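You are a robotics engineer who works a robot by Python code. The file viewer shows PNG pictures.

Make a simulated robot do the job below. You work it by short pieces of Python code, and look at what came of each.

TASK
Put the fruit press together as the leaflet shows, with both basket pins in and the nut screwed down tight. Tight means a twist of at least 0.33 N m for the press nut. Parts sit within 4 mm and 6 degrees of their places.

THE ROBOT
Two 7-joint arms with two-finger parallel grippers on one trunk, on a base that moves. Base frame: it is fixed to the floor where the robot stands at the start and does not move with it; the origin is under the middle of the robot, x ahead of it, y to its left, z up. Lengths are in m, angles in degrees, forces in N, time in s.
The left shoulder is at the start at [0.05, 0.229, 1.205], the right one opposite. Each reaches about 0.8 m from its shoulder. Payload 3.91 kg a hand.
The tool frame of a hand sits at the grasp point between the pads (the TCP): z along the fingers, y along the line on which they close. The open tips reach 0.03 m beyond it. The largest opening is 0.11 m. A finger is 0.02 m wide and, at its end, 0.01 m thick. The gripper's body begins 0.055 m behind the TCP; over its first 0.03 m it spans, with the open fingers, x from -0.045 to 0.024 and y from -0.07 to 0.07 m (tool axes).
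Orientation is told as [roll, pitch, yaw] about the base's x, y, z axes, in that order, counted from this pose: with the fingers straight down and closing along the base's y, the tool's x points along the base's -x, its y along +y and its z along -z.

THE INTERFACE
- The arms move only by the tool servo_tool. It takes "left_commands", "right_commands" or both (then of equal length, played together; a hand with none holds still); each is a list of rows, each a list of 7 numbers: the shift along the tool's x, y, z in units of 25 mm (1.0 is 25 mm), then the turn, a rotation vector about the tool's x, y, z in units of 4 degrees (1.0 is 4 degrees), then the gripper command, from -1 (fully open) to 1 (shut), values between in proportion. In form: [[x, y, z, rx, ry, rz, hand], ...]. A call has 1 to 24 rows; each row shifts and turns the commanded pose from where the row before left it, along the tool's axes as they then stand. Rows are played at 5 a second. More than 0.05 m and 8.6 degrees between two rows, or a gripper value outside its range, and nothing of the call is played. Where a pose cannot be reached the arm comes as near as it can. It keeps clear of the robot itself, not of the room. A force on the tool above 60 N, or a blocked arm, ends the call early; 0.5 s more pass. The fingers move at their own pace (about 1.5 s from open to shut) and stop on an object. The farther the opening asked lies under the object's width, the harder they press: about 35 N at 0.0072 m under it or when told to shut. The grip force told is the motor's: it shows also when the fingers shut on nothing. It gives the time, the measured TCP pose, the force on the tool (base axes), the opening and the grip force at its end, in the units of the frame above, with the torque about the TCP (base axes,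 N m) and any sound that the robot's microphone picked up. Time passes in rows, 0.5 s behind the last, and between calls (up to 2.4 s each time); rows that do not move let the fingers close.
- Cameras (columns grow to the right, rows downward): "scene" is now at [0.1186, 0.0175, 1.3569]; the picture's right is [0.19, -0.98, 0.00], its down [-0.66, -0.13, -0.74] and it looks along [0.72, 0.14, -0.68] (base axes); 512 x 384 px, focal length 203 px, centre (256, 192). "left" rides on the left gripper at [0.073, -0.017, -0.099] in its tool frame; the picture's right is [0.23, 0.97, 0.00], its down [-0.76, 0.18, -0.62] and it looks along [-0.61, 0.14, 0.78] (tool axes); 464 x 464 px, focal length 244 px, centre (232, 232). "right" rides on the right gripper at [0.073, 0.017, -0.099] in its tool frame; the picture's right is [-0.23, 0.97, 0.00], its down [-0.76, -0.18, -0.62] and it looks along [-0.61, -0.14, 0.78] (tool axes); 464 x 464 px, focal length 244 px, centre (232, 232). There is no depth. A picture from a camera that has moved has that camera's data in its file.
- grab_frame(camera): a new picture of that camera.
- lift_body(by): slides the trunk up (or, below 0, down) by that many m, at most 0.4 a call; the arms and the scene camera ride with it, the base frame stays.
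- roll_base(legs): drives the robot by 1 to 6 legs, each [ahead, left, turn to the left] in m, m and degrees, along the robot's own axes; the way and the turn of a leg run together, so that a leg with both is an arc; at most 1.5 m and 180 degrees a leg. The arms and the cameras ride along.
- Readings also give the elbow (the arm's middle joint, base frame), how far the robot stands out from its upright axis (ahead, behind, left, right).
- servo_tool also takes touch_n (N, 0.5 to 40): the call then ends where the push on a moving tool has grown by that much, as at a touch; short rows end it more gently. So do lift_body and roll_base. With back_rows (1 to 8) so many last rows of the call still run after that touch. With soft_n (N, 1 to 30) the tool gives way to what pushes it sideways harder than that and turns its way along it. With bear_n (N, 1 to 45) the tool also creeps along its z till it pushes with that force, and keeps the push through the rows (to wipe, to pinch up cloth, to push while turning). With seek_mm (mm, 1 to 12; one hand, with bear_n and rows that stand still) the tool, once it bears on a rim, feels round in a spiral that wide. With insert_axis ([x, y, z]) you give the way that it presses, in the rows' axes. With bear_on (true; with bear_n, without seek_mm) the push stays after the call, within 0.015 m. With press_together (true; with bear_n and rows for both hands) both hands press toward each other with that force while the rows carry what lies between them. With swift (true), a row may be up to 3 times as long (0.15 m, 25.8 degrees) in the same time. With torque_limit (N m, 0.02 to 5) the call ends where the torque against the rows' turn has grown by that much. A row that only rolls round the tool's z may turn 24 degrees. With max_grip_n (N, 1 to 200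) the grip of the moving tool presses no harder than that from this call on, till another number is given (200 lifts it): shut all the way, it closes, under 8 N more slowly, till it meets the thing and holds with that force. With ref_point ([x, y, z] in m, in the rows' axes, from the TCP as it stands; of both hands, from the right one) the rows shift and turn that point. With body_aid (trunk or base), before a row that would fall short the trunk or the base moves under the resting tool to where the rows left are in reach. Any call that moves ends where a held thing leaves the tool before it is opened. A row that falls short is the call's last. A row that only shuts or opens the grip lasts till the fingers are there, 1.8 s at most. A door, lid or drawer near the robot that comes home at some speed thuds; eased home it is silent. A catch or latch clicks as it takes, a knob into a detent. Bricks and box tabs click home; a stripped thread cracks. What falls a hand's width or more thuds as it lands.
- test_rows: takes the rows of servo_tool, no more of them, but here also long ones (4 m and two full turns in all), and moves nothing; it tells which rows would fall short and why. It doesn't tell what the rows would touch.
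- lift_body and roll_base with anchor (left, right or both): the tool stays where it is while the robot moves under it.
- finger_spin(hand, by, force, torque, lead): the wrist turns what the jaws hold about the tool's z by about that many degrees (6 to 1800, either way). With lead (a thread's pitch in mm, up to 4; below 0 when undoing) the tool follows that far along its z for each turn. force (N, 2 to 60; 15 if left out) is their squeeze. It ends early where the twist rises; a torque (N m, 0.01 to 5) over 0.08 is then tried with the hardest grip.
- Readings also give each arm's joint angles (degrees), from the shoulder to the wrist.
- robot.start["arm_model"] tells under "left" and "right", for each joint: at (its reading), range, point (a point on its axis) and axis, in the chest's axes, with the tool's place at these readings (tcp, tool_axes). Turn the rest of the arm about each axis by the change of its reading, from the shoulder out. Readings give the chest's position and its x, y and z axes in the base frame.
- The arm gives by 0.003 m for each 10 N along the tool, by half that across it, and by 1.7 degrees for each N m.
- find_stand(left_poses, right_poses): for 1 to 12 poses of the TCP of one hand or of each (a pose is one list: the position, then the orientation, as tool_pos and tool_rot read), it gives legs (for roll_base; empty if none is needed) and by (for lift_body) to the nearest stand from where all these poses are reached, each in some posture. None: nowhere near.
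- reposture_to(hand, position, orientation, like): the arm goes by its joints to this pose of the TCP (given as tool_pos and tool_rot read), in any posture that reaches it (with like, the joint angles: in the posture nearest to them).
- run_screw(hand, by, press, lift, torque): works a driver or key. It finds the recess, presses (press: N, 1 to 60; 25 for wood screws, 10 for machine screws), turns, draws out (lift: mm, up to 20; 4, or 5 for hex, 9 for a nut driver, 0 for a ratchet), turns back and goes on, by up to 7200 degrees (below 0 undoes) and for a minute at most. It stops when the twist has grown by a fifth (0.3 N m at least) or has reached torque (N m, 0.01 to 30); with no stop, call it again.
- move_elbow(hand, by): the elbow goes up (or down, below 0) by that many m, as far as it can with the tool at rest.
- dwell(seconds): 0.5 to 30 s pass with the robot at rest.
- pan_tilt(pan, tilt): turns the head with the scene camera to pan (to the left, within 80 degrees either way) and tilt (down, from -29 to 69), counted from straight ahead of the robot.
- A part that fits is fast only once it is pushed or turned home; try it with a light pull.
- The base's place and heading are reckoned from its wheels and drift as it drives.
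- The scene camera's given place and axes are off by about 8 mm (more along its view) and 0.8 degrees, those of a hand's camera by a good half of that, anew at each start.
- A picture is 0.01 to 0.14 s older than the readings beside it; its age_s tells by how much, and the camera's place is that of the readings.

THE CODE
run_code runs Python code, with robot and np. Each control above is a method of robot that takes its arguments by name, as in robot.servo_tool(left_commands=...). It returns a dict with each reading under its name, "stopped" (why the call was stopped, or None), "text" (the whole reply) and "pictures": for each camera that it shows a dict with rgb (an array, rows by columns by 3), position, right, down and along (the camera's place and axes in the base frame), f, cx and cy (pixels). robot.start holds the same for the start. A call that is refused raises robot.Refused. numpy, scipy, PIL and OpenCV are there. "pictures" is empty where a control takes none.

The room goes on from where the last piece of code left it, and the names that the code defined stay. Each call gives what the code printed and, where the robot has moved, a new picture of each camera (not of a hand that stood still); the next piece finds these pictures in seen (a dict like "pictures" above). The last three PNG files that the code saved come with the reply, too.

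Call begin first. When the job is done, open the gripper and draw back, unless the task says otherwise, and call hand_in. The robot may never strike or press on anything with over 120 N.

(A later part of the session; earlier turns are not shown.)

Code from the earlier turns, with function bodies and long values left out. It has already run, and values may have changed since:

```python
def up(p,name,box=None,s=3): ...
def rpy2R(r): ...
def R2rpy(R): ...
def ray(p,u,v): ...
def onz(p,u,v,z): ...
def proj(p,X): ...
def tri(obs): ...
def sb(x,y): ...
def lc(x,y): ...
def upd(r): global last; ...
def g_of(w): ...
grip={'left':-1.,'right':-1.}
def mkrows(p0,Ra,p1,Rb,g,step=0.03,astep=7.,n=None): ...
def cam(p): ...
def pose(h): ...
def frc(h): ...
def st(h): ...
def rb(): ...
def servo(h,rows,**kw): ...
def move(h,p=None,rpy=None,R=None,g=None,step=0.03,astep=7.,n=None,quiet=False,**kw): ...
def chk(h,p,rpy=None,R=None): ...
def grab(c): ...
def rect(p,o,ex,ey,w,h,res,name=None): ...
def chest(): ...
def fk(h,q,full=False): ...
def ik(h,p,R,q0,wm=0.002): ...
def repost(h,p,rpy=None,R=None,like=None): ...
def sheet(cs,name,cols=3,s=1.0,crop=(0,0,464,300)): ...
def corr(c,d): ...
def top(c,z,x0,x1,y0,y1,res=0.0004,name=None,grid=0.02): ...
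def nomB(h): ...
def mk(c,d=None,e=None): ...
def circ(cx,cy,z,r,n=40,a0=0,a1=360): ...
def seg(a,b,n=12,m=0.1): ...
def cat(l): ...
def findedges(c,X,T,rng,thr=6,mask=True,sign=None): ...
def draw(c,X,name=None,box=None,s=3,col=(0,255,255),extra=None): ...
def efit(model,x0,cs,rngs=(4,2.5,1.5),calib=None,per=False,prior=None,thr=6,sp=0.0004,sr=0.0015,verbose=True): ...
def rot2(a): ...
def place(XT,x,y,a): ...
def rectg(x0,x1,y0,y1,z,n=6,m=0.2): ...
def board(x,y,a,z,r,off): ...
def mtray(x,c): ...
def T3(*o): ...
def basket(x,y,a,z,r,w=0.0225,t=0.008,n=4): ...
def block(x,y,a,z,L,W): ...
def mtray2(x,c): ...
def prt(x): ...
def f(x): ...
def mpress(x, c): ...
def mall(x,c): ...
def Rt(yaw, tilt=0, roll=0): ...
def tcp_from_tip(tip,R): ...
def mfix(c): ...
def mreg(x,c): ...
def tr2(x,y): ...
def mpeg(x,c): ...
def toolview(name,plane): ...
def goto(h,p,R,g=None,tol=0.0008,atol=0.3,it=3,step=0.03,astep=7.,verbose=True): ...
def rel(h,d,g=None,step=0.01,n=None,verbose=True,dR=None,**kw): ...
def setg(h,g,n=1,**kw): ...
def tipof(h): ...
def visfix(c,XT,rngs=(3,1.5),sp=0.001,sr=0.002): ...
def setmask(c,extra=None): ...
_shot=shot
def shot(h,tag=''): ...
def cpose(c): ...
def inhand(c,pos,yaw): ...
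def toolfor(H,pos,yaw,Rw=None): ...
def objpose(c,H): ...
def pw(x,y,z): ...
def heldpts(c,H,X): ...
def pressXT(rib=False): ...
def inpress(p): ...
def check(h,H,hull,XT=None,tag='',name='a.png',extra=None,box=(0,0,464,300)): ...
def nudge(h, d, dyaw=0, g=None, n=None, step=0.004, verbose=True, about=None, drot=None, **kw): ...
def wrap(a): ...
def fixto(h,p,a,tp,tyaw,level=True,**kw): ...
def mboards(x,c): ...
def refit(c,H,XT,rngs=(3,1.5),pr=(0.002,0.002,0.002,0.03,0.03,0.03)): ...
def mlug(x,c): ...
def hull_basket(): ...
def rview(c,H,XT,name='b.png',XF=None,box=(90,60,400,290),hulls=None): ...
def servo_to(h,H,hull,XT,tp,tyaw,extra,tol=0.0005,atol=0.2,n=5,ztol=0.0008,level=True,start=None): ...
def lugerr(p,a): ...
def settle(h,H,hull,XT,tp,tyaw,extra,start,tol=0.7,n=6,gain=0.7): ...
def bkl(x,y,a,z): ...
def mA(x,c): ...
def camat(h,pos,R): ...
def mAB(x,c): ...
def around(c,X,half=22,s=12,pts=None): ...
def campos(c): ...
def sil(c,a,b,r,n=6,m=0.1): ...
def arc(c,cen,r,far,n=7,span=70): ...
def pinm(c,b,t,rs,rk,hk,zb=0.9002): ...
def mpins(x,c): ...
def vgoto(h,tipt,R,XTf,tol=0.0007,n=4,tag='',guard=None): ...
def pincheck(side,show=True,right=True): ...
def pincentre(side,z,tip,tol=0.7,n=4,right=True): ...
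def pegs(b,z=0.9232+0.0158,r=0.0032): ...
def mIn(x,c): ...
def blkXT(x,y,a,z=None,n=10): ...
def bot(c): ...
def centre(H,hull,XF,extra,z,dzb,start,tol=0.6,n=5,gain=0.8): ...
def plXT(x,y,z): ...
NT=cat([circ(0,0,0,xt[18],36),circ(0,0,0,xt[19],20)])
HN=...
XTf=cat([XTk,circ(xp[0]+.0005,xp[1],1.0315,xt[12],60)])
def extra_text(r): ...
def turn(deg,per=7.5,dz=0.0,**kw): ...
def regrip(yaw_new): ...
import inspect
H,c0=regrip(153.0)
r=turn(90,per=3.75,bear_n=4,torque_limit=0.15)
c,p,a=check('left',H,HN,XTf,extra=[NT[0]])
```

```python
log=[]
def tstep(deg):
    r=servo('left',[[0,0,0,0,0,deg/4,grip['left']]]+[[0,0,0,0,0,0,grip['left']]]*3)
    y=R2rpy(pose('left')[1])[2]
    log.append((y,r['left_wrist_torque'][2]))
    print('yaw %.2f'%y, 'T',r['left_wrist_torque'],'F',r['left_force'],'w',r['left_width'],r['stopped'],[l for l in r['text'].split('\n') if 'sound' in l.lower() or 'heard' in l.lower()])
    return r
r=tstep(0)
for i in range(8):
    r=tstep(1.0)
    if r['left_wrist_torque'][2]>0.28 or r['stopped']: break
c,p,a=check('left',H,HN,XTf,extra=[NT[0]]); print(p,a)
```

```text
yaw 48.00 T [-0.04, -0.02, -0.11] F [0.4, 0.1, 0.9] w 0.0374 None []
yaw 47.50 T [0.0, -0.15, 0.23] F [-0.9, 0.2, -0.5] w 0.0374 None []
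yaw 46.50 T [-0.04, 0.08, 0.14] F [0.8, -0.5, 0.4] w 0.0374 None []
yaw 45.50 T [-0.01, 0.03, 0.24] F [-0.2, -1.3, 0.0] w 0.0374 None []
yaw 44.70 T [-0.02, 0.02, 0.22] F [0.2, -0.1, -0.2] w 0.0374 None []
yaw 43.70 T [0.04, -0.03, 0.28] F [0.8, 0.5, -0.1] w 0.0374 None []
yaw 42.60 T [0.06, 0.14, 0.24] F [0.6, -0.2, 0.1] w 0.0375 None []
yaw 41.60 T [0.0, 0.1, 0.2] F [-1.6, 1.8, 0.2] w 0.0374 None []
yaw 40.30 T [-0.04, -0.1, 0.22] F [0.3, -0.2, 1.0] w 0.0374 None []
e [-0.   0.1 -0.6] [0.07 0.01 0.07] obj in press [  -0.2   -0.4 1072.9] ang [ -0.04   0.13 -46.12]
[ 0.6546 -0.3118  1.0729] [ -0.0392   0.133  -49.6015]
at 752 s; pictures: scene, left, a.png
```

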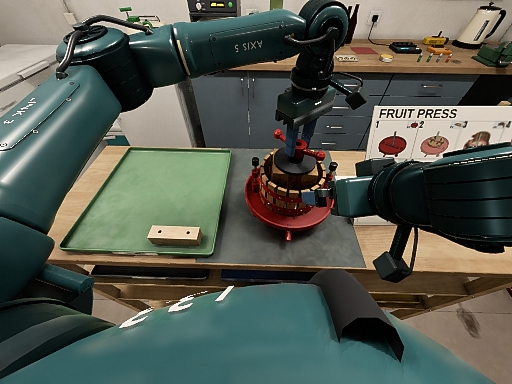

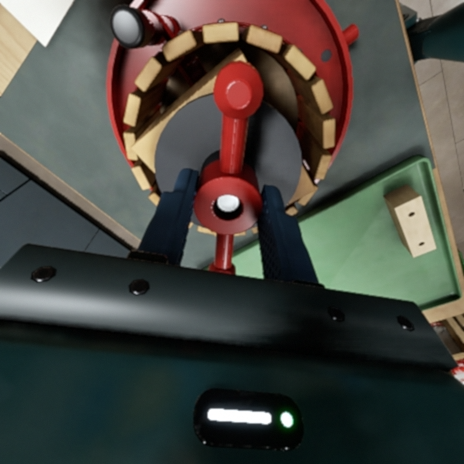

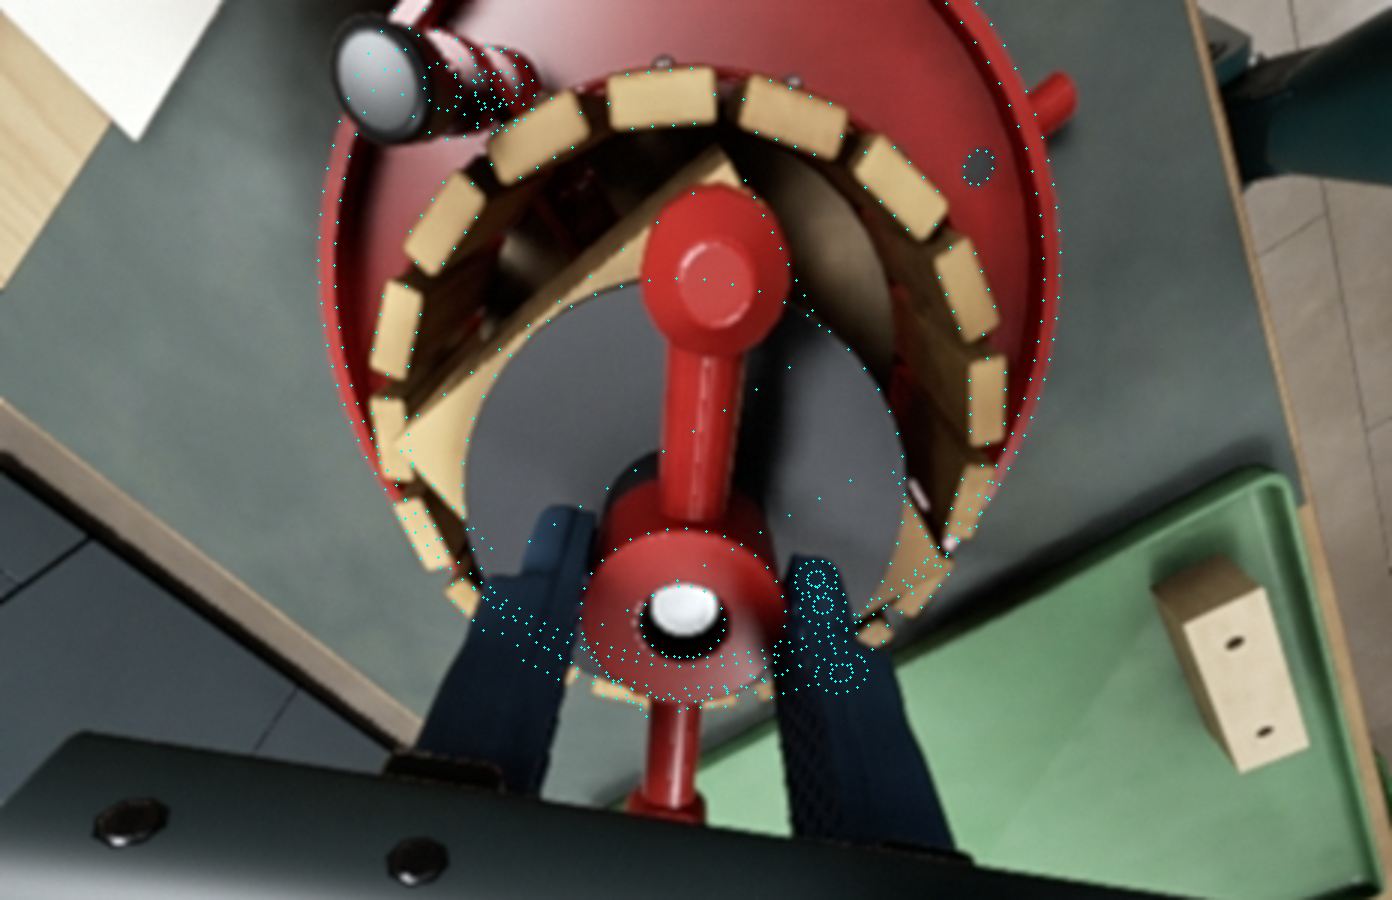

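```python
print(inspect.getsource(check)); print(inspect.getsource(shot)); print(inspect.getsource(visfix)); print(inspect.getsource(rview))
print(type(NT),len(NT),[np.shape(x) for x in NT])
r=robot.dwell(seconds=1.0); upd(r); print(r['left_wrist_torque'],r['left_force'])
c=shot('right','n'); 
from PIL import Image
Image.fromarray(c['rgb']).resize((1160,1160),Image.LANCZOS).save('b.png')
```

```text
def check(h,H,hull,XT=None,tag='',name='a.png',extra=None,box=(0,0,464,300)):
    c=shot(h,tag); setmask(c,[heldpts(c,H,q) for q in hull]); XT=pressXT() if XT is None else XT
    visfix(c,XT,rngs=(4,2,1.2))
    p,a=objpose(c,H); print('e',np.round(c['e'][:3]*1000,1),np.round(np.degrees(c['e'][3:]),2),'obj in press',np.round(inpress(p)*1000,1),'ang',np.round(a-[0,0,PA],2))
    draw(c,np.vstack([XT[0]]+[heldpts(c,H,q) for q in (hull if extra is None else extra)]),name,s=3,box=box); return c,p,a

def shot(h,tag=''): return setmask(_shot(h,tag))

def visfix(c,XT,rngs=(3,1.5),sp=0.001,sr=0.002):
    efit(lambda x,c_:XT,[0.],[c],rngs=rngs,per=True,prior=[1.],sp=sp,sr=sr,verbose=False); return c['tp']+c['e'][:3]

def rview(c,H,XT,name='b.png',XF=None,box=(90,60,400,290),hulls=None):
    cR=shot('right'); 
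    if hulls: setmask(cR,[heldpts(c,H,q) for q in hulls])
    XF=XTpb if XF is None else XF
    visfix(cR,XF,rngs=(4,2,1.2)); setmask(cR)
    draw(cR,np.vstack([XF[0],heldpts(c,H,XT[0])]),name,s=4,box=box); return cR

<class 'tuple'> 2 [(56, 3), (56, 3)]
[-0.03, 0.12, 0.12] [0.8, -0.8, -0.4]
at 754 s; pictures: scene, b.png
```

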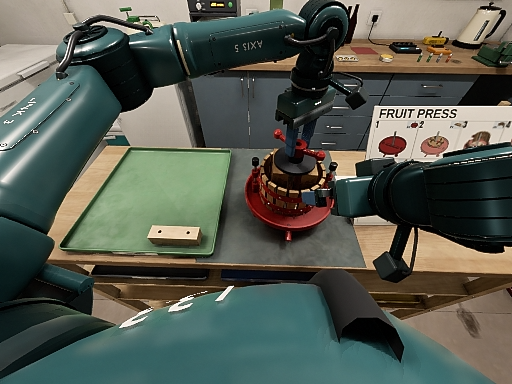

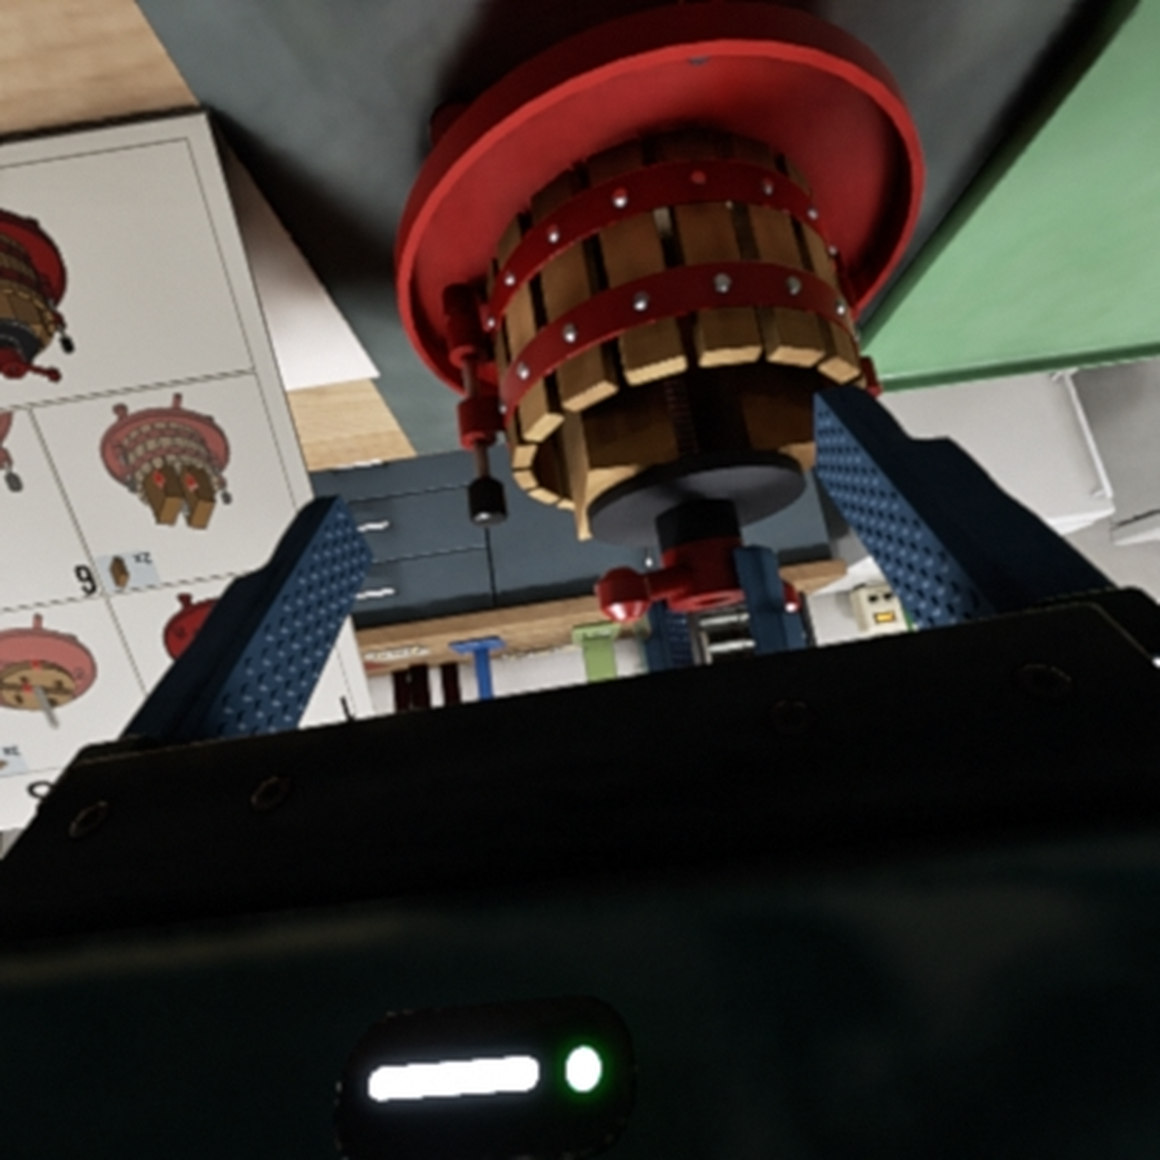

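```python
cR0=c
cL0=shot('left','n0'); visfix(cL0,XTf)
setg('left',g_of(0.046),n=3)
r=turn(36,per=3.0,torque_limit=0.1)
cL=shot('left','n1'); visfix(cL,XTf)
Image.fromarray(cL['rgb'][20:300,80:380]).resize((1200,1120),Image.LANCZOS).save('a.png')
c=shot('right','n')
Image.fromarray(c['rgb'][160:290,200:360]).resize((1280,1040),Image.LANCZOS).save('b.png')
print(cL['e'][:3]*1000, inpress(cL['tp']+cL['e'][:3])*1000)
```

```text
left t 755.2 pos [ 0.6543 -0.3117  1.0859] rpy [ 0.   0.2 40.2] F [0.3 0.1 0.6] T [-0.02 -0.   -0.03] w 0.0461 gf 0.1 J [96.8, 16.2, -86.2, 81.1, -84.3, 96.6, -60.9] stop None
left t 758.0 pos [ 0.6553 -0.3123  1.0857] rpy [-0.2  0.1  4.2] F [ 0.5 -0.6  0.4] T [ 0.01 -0.01  0.03] w 0.0461 gf 0.1 J [96.0, 16.1, -85.1, 80.9, -85.2, 97.3, -97.0] stop None
   ["left joints allow a turn about the tool's z of: [70.0, -270.0]"]
[ 0.0213  0.5928 -0.8175] [   0.5377   -0.4767 1084.6825]
at 759 s; pictures: scene, left, a.png, b.png
```

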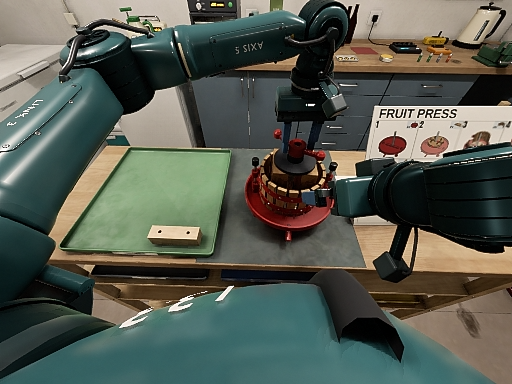

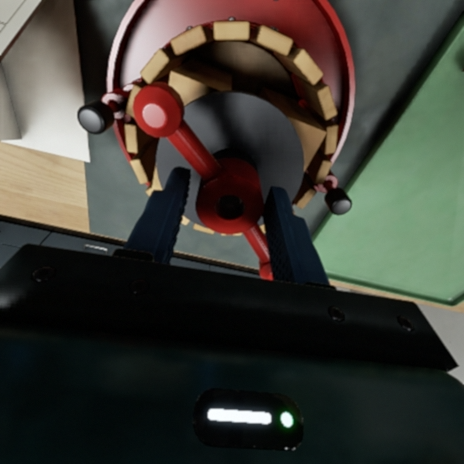

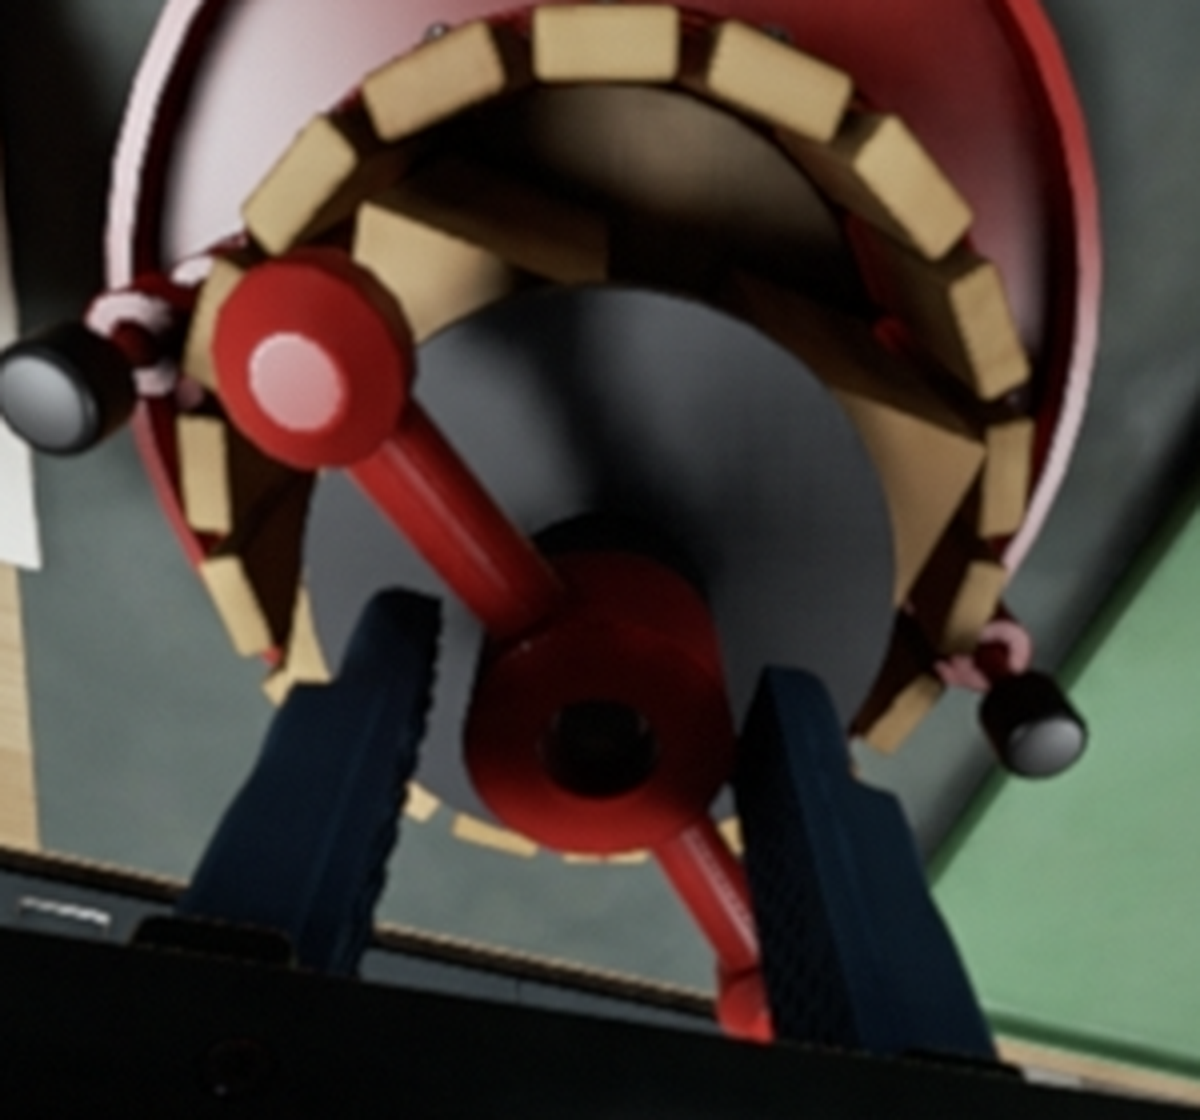

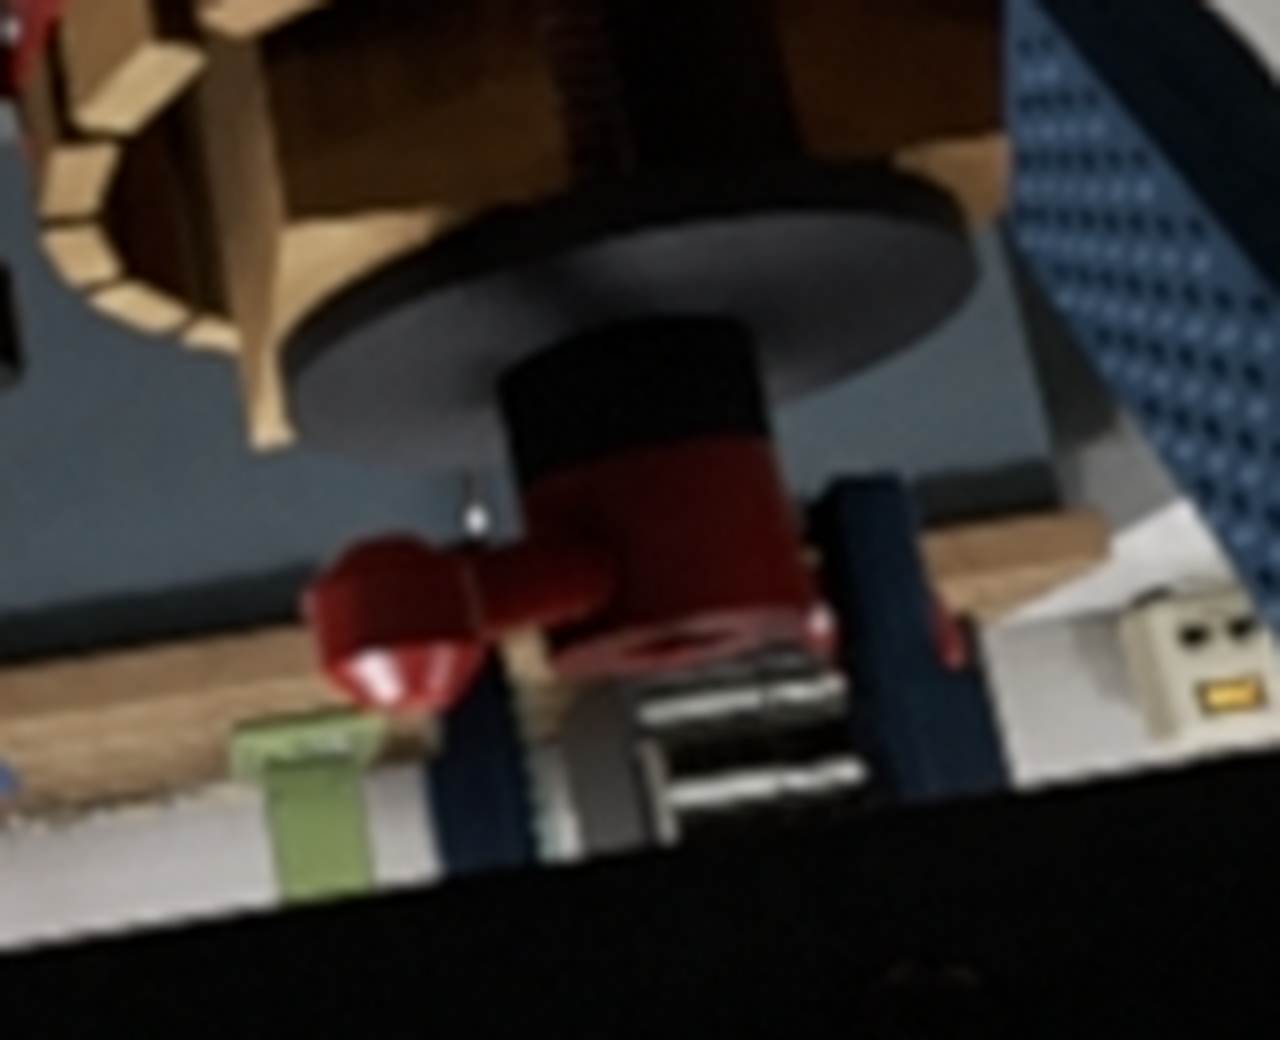

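```python
import cv2
cR1=c
def knob(c):
    # sub-pixel column of the knob's outer edge + red centroid of its outer half (right camera at rest)
    im=c['rgb'].astype(float); red=np.clip(im[...,0]-0.5*(im[...,1]+im[...,2]),-30,None)
    rows=red[234:239,215:262].mean(0)
    hi=np.percentile(rows,85); lo=np.percentile(rows[:8],50); th=(hi+lo)/2
    i=np.argmax(rows>th); return 215+i-1+(th-rows[i-1])/(rows[i]-rows[i-1])
print(knob(cR0),knob(cR1))
log=[]
def tstep(deg):
    r=servo('left',[[0,0,0,0,0,deg/4,grip['left']]]+[[0,0,0,0,0,0,grip['left']]]*3)
    y=R2rpy(pose('left')[1])[2]; k=knob(_shot('right',''))
    log.append((y,r['left_wrist_torque'][2],k))
    print('yaw %.2f knob %.2f'%(y,k), 'T',r['left_wrist_torque'],'F',r['left_force'],'w',r['left_width'],r['stopped'],[l for l in r['text'].split('\n') if 'sound' in l.lower() or 'heard' in l.lower()])
    return r
for i in range(20):
    r=tstep(1.5)
    if r['left_wrist_torque'][2]>0.12 or r['stopped'] or np.linalg.norm(r['left_force'])>5: break
```

```text
236.86192307692306 236.75537190082645
yaw 2.70 knob 236.85 T [-0.01, 0.02, 0.0] F [-0.4, -0.2, -0.4] w 0.0461 None []
yaw 1.30 knob 236.86 T [-0.02, 0.02, -0.02] F [0.4, 0.0, 0.9] w 0.0461 None []
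yaw -0.20 knob 236.85 T [-0.03, 0.0, 0.02] F [-0.5, 0.3, -0.1] w 0.0461 None []
yaw -1.70 knob 236.91 T [-0.02, 0.0, 0.0] F [0.5, 0.1, 0.1] w 0.0461 None []
yaw -3.20 knob 236.36 T [0.04, 0.06, 0.07] F [-2.5, 1.4, 0.3] w 0.0462 None []
yaw -4.60 knob 236.42 T [0.01, 0.11, 0.08] F [-3.7, 0.8, -0.4] w 0.0461 None []
yaw -5.80 knob 237.04 T [0.03, 0.04, 0.26] F [-3.2, -0.4, 0.4] w 0.0465 None []
at 769 s; pictures: scene, left
```

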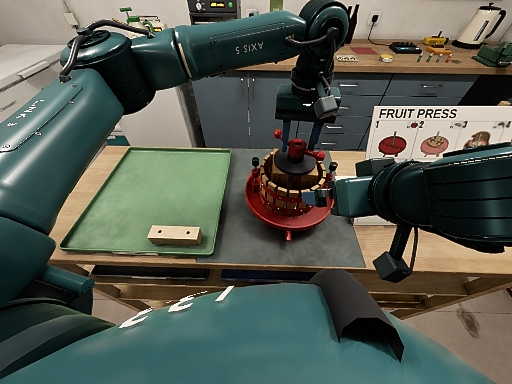

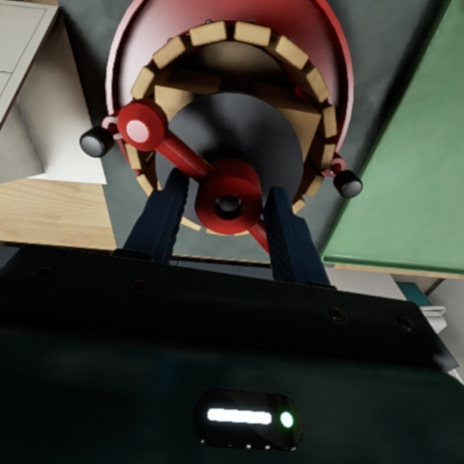

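```python
for i in range(8):
    r=tstep(0.7)
    if r['left_wrist_torque'][2]>0.42 or r['stopped'] or np.linalg.norm(r['left_force'])>8: break
cL=shot('left','n2'); visfix(cL,XTf)
draw(cL,XTf[0],'a.png',s=3,box=(0,0,464,300))
print(cL['e'][:3]*1000,np.degrees(cL['e'][3:]))
```

```text
yaw -6.30 knob 237.25 T [0.0, 0.06, 0.24] F [-2.5, -0.5, 0.2] w 0.0465 None []
yaw -7.10 knob 237.76 T [-0.04, 0.03, 0.26] F [-0.5, 0.4, 1.0] w 0.0469 None []
yaw -7.90 knob 238.30 T [0.04, 0.02, 0.31] F [-0.8, 0.8, 0.5] w 0.0469 None []
yaw -8.40 knob 238.67 T [0.05, 0.04, 0.27] F [-0.1, -0.1, -0.3] w 0.0469 None []
yaw -9.10 knob 239.22 T [-0.02, -0.01, 0.32] F [-1.2, -0.2, 0.0] w 0.0469 None []
yaw -9.80 knob 239.57 T [-0.02, 0.02, 0.33] F [-0.3, -0.1, -1.9] w 0.0469 None []
yaw -10.60 knob 240.28 T [-0.02, 0.01, 0.36] F [-1.2, -3.2, 0.1] w 0.047 None []
yaw -11.30 knob 240.50 T [0.0, 0.05, 0.4] F [-0.7, 0.1, -0.1] w 0.0471 None []
[-0.0613  0.4433  0.8728] [0.0011 0.0188 0.0571]
at 781 s; pictures: scene, left, a.png
```

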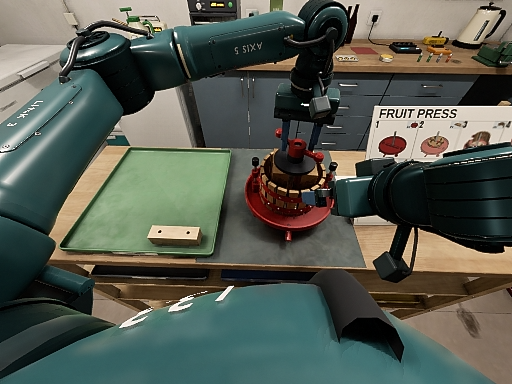

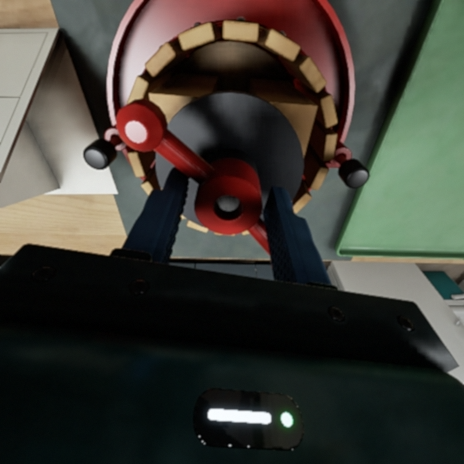

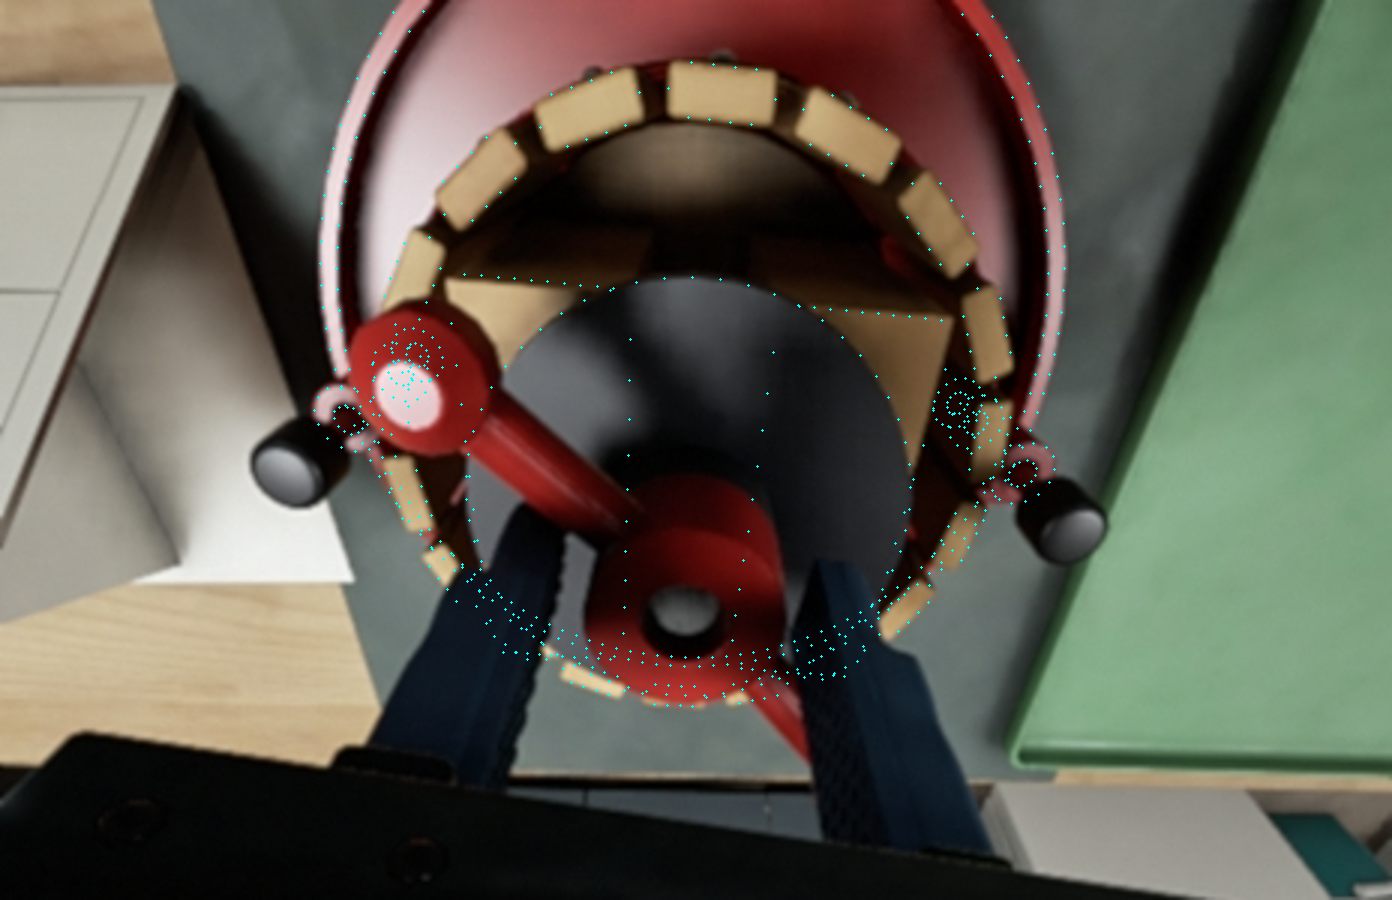

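```python
for i in range(7):
    r=tstep(0.7)
    m=np.mean([l[1] for l in log[-2:]])
    if m>0.48 or r['stopped'] or np.linalg.norm(r['left_force'])>8: break
ts=[]
for i in range(4):
    r=robot.dwell(seconds=0.5); upd(r); ts.append(r['left_wrist_torque'][2])
print(ts, knob(_shot('right','')))
cL=shot('left','n3'); visfix(cL,XTf)
draw(cL,XTf[0],'a.png',s=3,box=(0,0,464,300))
print(cL['e'][:3]*1000,np.degrees(cL['e'][3:]))
```

```text
yaw -11.90 knob 241.43 T [-0.03, -0.01, 0.38] F [1.1, -2.0, -0.9] w 0.0471 None []
yaw -12.60 knob 242.06 T [0.03, -0.06, 0.36] F [1.4, -3.4, -1.1] w 0.0471 None []
yaw -13.40 knob 242.27 T [-0.02, 0.01, 0.41] F [-0.3, -0.4, -1.3] w 0.0474 None []
yaw -14.00 knob 242.61 T [-0.03, 0.01, 0.4] F [-0.5, -0.1, -0.6] w 0.0475 None []
yaw -14.50 knob 243.23 T [0.05, -0.02, 0.44] F [-0.9, 0.1, 0.5] w 0.0473 None []
yaw -15.40 knob 244.03 T [0.05, 0.03, 0.47] F [-2.1, -1.7, 0.0] w 0.0473 None []
yaw -15.90 knob 244.45 T [0.02, 0.02, 0.46] F [-1.6, 0.0, 2.1] w 0.0478 None []
[0.37, 0.32, 0.3, 0.29] 244.6994318181818
[-0.0408  0.3955  0.794 ] [-0.0124 -0.0502  0.0412]
at 794 s; pictures: scene, left, a.png
```

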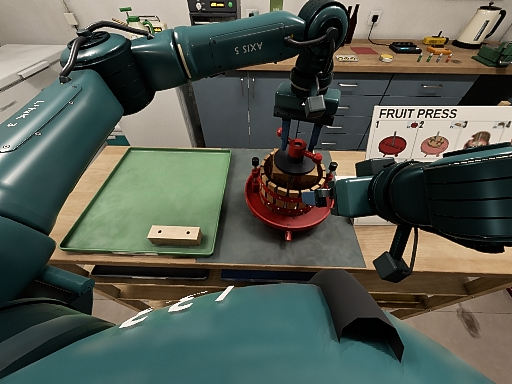

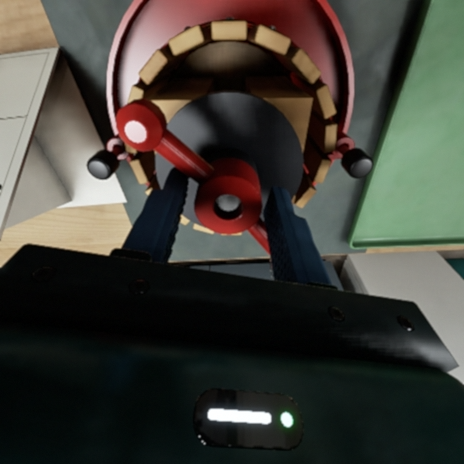

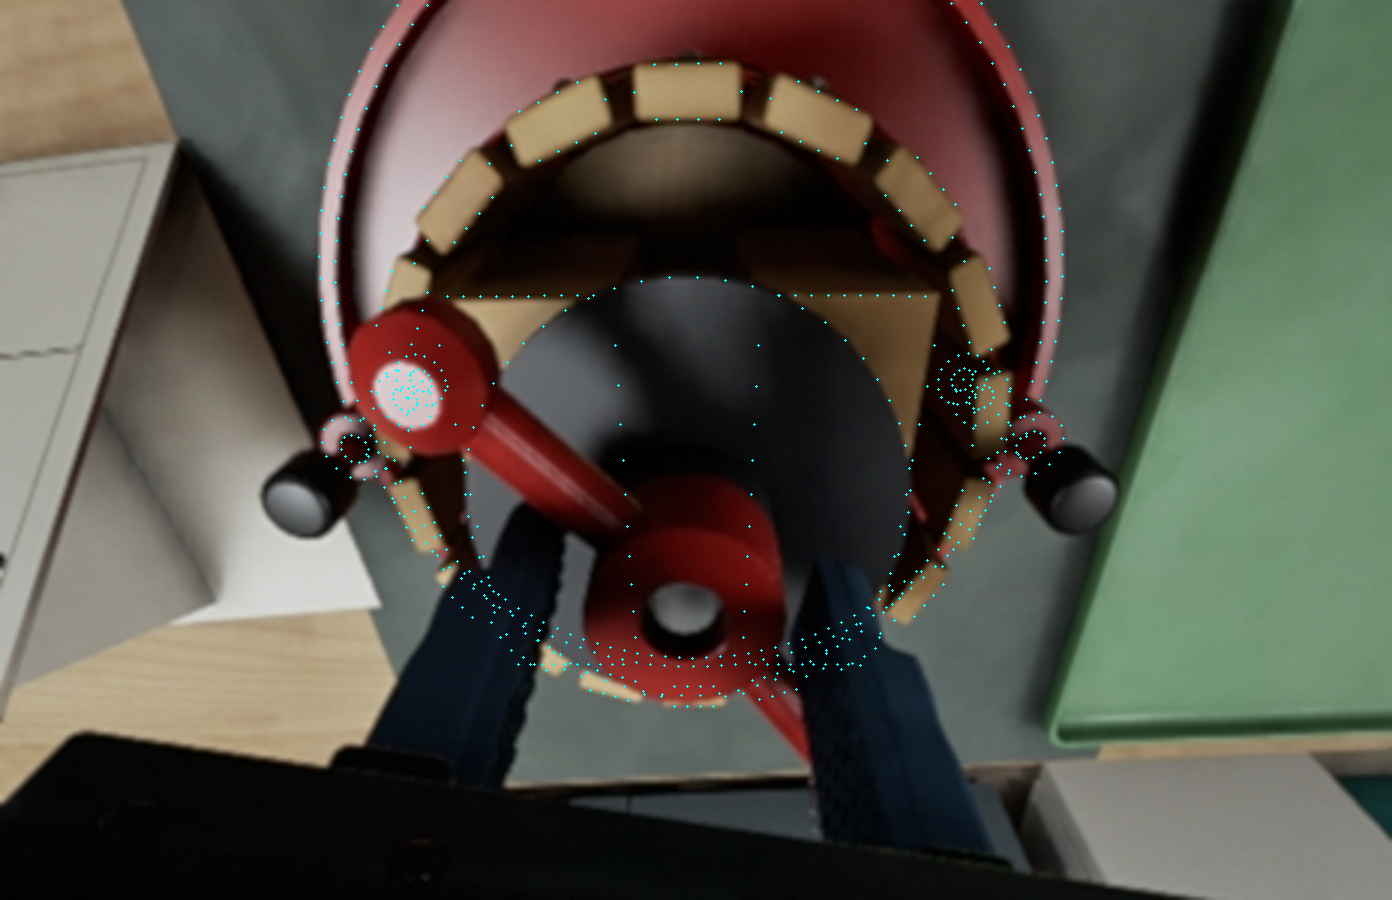

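```python
for i in range(5):
    r=robot.dwell(seconds=2.0); upd(r); print(r['clock'],r['left_wrist_torque'],r['left_force'],r['left_width'],r['left_tool_rot'],round(knob(_shot('right','')),2))
```

```text
796.2 [-0.06, 0.03, 0.28] [0.1, -1.1, -2.3] 0.0474 [-0.1, 0.2, 5.7] 244.85
798.7 [-0.04, 0.01, 0.28] [1.0, 0.3, -0.6] 0.0474 [-0.1, 0.2, 5.7] 245.0
801.2 [-0.05, 0.02, 0.26] [0.1, 0.6, -1.2] 0.0473 [-0.1, 0.1, 5.6] 244.99
803.7 [0.05, 0.0, 0.31] [0.0, -0.2, 2.5] 0.0473 [-0.1, 0.1, 5.6] 245.19
806.3 [-0.01, -0.03, 0.21] [-0.4, -0.4, -0.7] 0.0472 [-0.1, 0.1, 5.6] 245.11
at 807 s; pictures: scene
```

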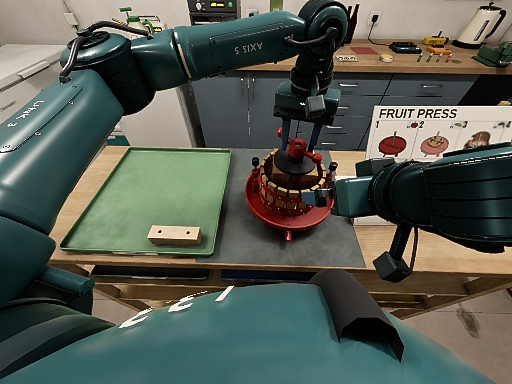

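```python
for i in range(10):
    r=tstep(0.7)
    m=np.mean([l[1] for l in log[-2:]])
    if m>0.555 or r['stopped'] or np.linalg.norm(r['left_force'])>8: break
ts=[]
for i in range(5):
    r=robot.dwell(seconds=0.7); upd(r); ts.append(r['left_wrist_torque'][2])
print(ts, knob(_shot('right','')))
cL=shot('left','n4'); visfix(cL,XTf)
draw(cL,XTf[0],'a.png',s=3,box=(0,0,464,300))
print(cL['e'][:3]*1000,np.degrees(cL['e'][3:]))
```

```text
yaw -16.70 knob 245.37 T [-0.04, 0.06, 0.37] F [0.3, -0.2, -0.3] w 0.0472 None []
yaw -17.50 knob 245.79 T [0.03, -0.01, 0.46] F [-0.3, 0.1, -0.6] w 0.0472 None []
yaw -18.30 knob 246.50 T [-0.02, 0.0, 0.48] F [0.3, 0.6, 3.1] w 0.0472 None []
yaw -18.80 knob 246.93 T [0.0, 0.0, 0.47] F [0.1, -0.5, 1.2] w 0.0472 None []
yaw -19.40 knob 247.14 T [0.01, 0.0, 0.52] F [-0.1, -0.5, 3.4] w 0.0473 None []
yaw -20.20 knob 247.29 T [0.02, 0.0, 0.52] F [0.6, -0.5, -0.9] w 0.0473 None []
yaw -20.80 knob 247.75 T [0.06, 0.01, 0.55] F [-0.7, 0.0, -0.3] w 0.0473 None []
yaw -21.60 knob 247.28 T [0.0, -0.01, 0.52] F [0.3, 0.2, 0.2] w 0.0473 None []
yaw -22.20 knob 246.51 T [0.09, 0.01, 0.55] F [-1.1, 0.6, 2.8] w 0.0473 None []
yaw -22.80 knob 245.08 T [-0.05, -0.01, 0.54] F [0.4, -0.4, -3.0] w 0.0473 None []
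[0.49, 0.41, 0.38, 0.4, 0.33] 245.4611111111111
[-0.013   0.2773  0.7415] [-0.022  -0.0169  0.0396]
at 828 s; pictures: scene, left, a.png
```

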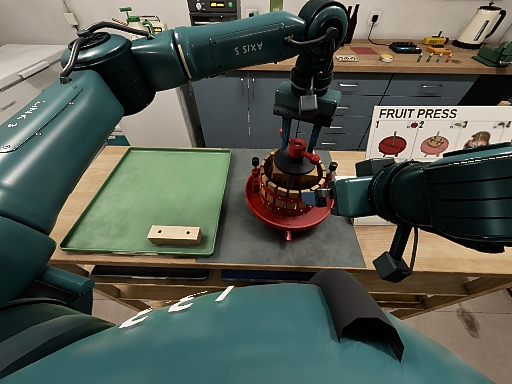

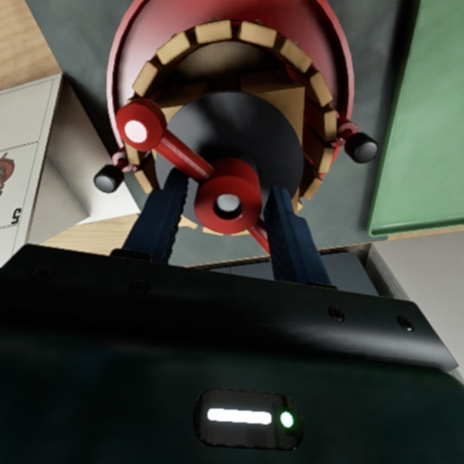

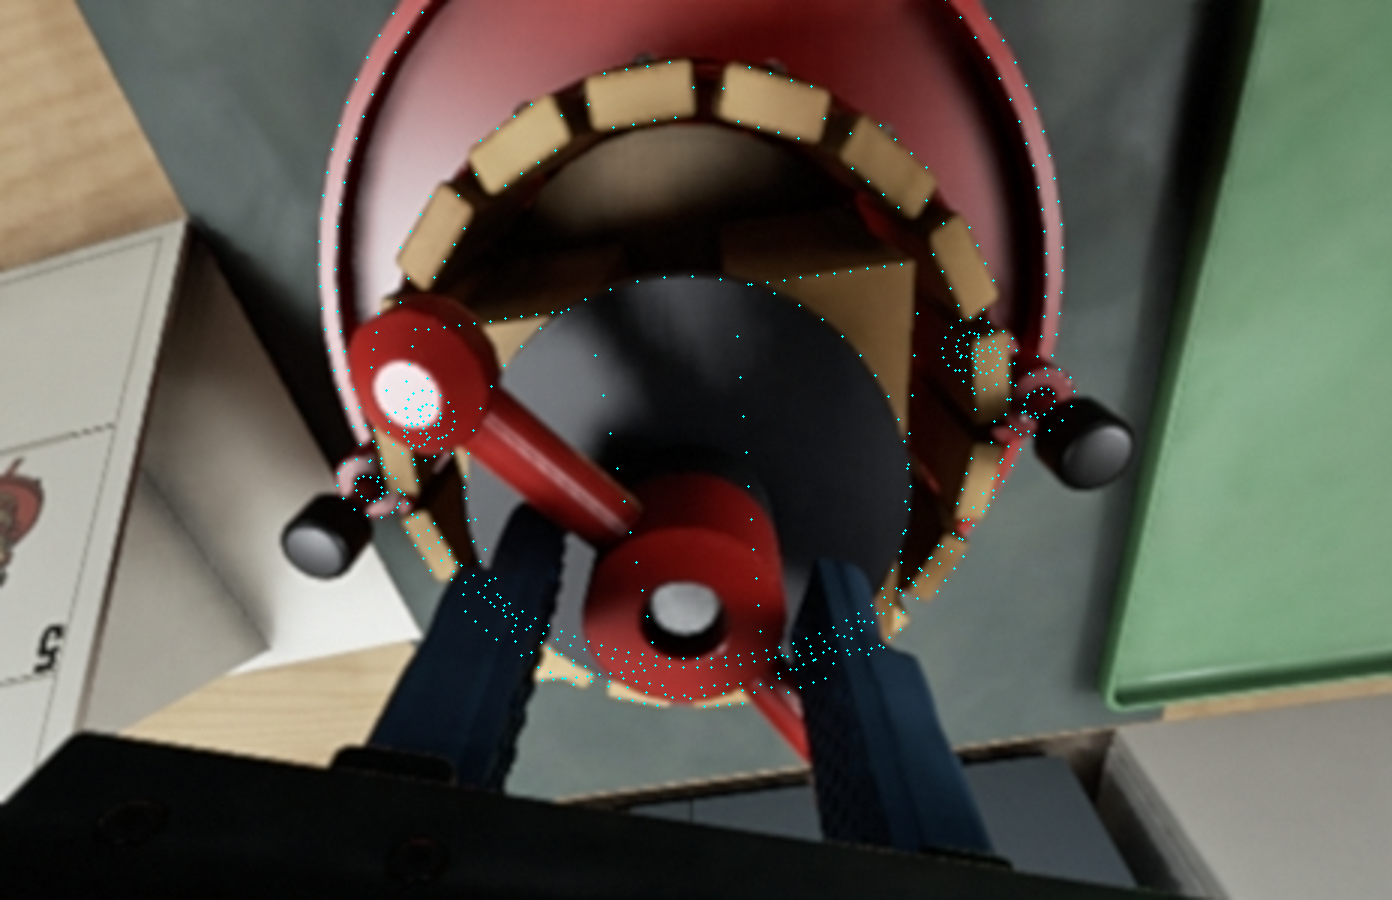

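```python
cA=_shot('right','')
r=turn(-15,per=2.5)
nudge('left',[0,0,0.035],step=0.007,touch_n=4)
nudge('left',[0,0,0.035],step=0.01)
r=robot.dwell(seconds=3); upd(r)
cB=_shot('right','')
im=np.hstack([cA['rgb'][160:290,200:360],cB['rgb'][160:290,200:360]])
Image.fromarray(im).resize((1600,650),Image.LANCZOS).save('b.png')
cL=shot('left','n5'); visfix(cL,XTf)
draw(cL,XTf[0],'a.png',s=3,box=(0,0,464,300))
print(cL['e'][:3]*1000,np.degrees(cL['e'][3:]))
```

```text
left t 830.2 pos [ 0.655  -0.312   1.0841] rpy [-0.1  0.2 -9.1] F [-0.4 -0.1  0.3] T [0. 0. 0.] w 0.0461 gf 0.1 J [95.6, 16.2, -84.5, 81.0, -85.5, 97.7, -110.1] stop None
   ["left joints allow a turn about the tool's z of: [60.0, -280.0]"]
left t 832.0 pos [ 0.6552 -0.3112  1.1189] rpy [-0.1  0.2 -9.2] F [-0.4  0.1  0. ] T [ 0.    0.01 -0.01] w 0.0461 gf 0.0 J [98.7, 15.4, -82.6, 79.2, -83.2, 101.0, -110.6] stop None
["left joints allow a turn about the tool's z of: [60.0, -310.0]", 'stops so far: 1']
left t 833.3 pos [ 0.6557 -0.3103  1.1555] rpy [-0.1  0.2 -9.2] F [-0.8 -1.5 -0.5] T [-0.02 -0.   -0.01] w 0.0461 gf 0.1 J [102.8, 14.6, -82.4, 76.3, -80.0, 103.3, -111.8] stop None
["left joints allow a turn about the tool's z of: [60.0, -290.0]", 'stops so far: 1']
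[-0.5164 -0.0642 -0.4   ] [-0.0217  0.0005  0.0978]
at 837 s; pictures: scene, left, b.png, a.png
```

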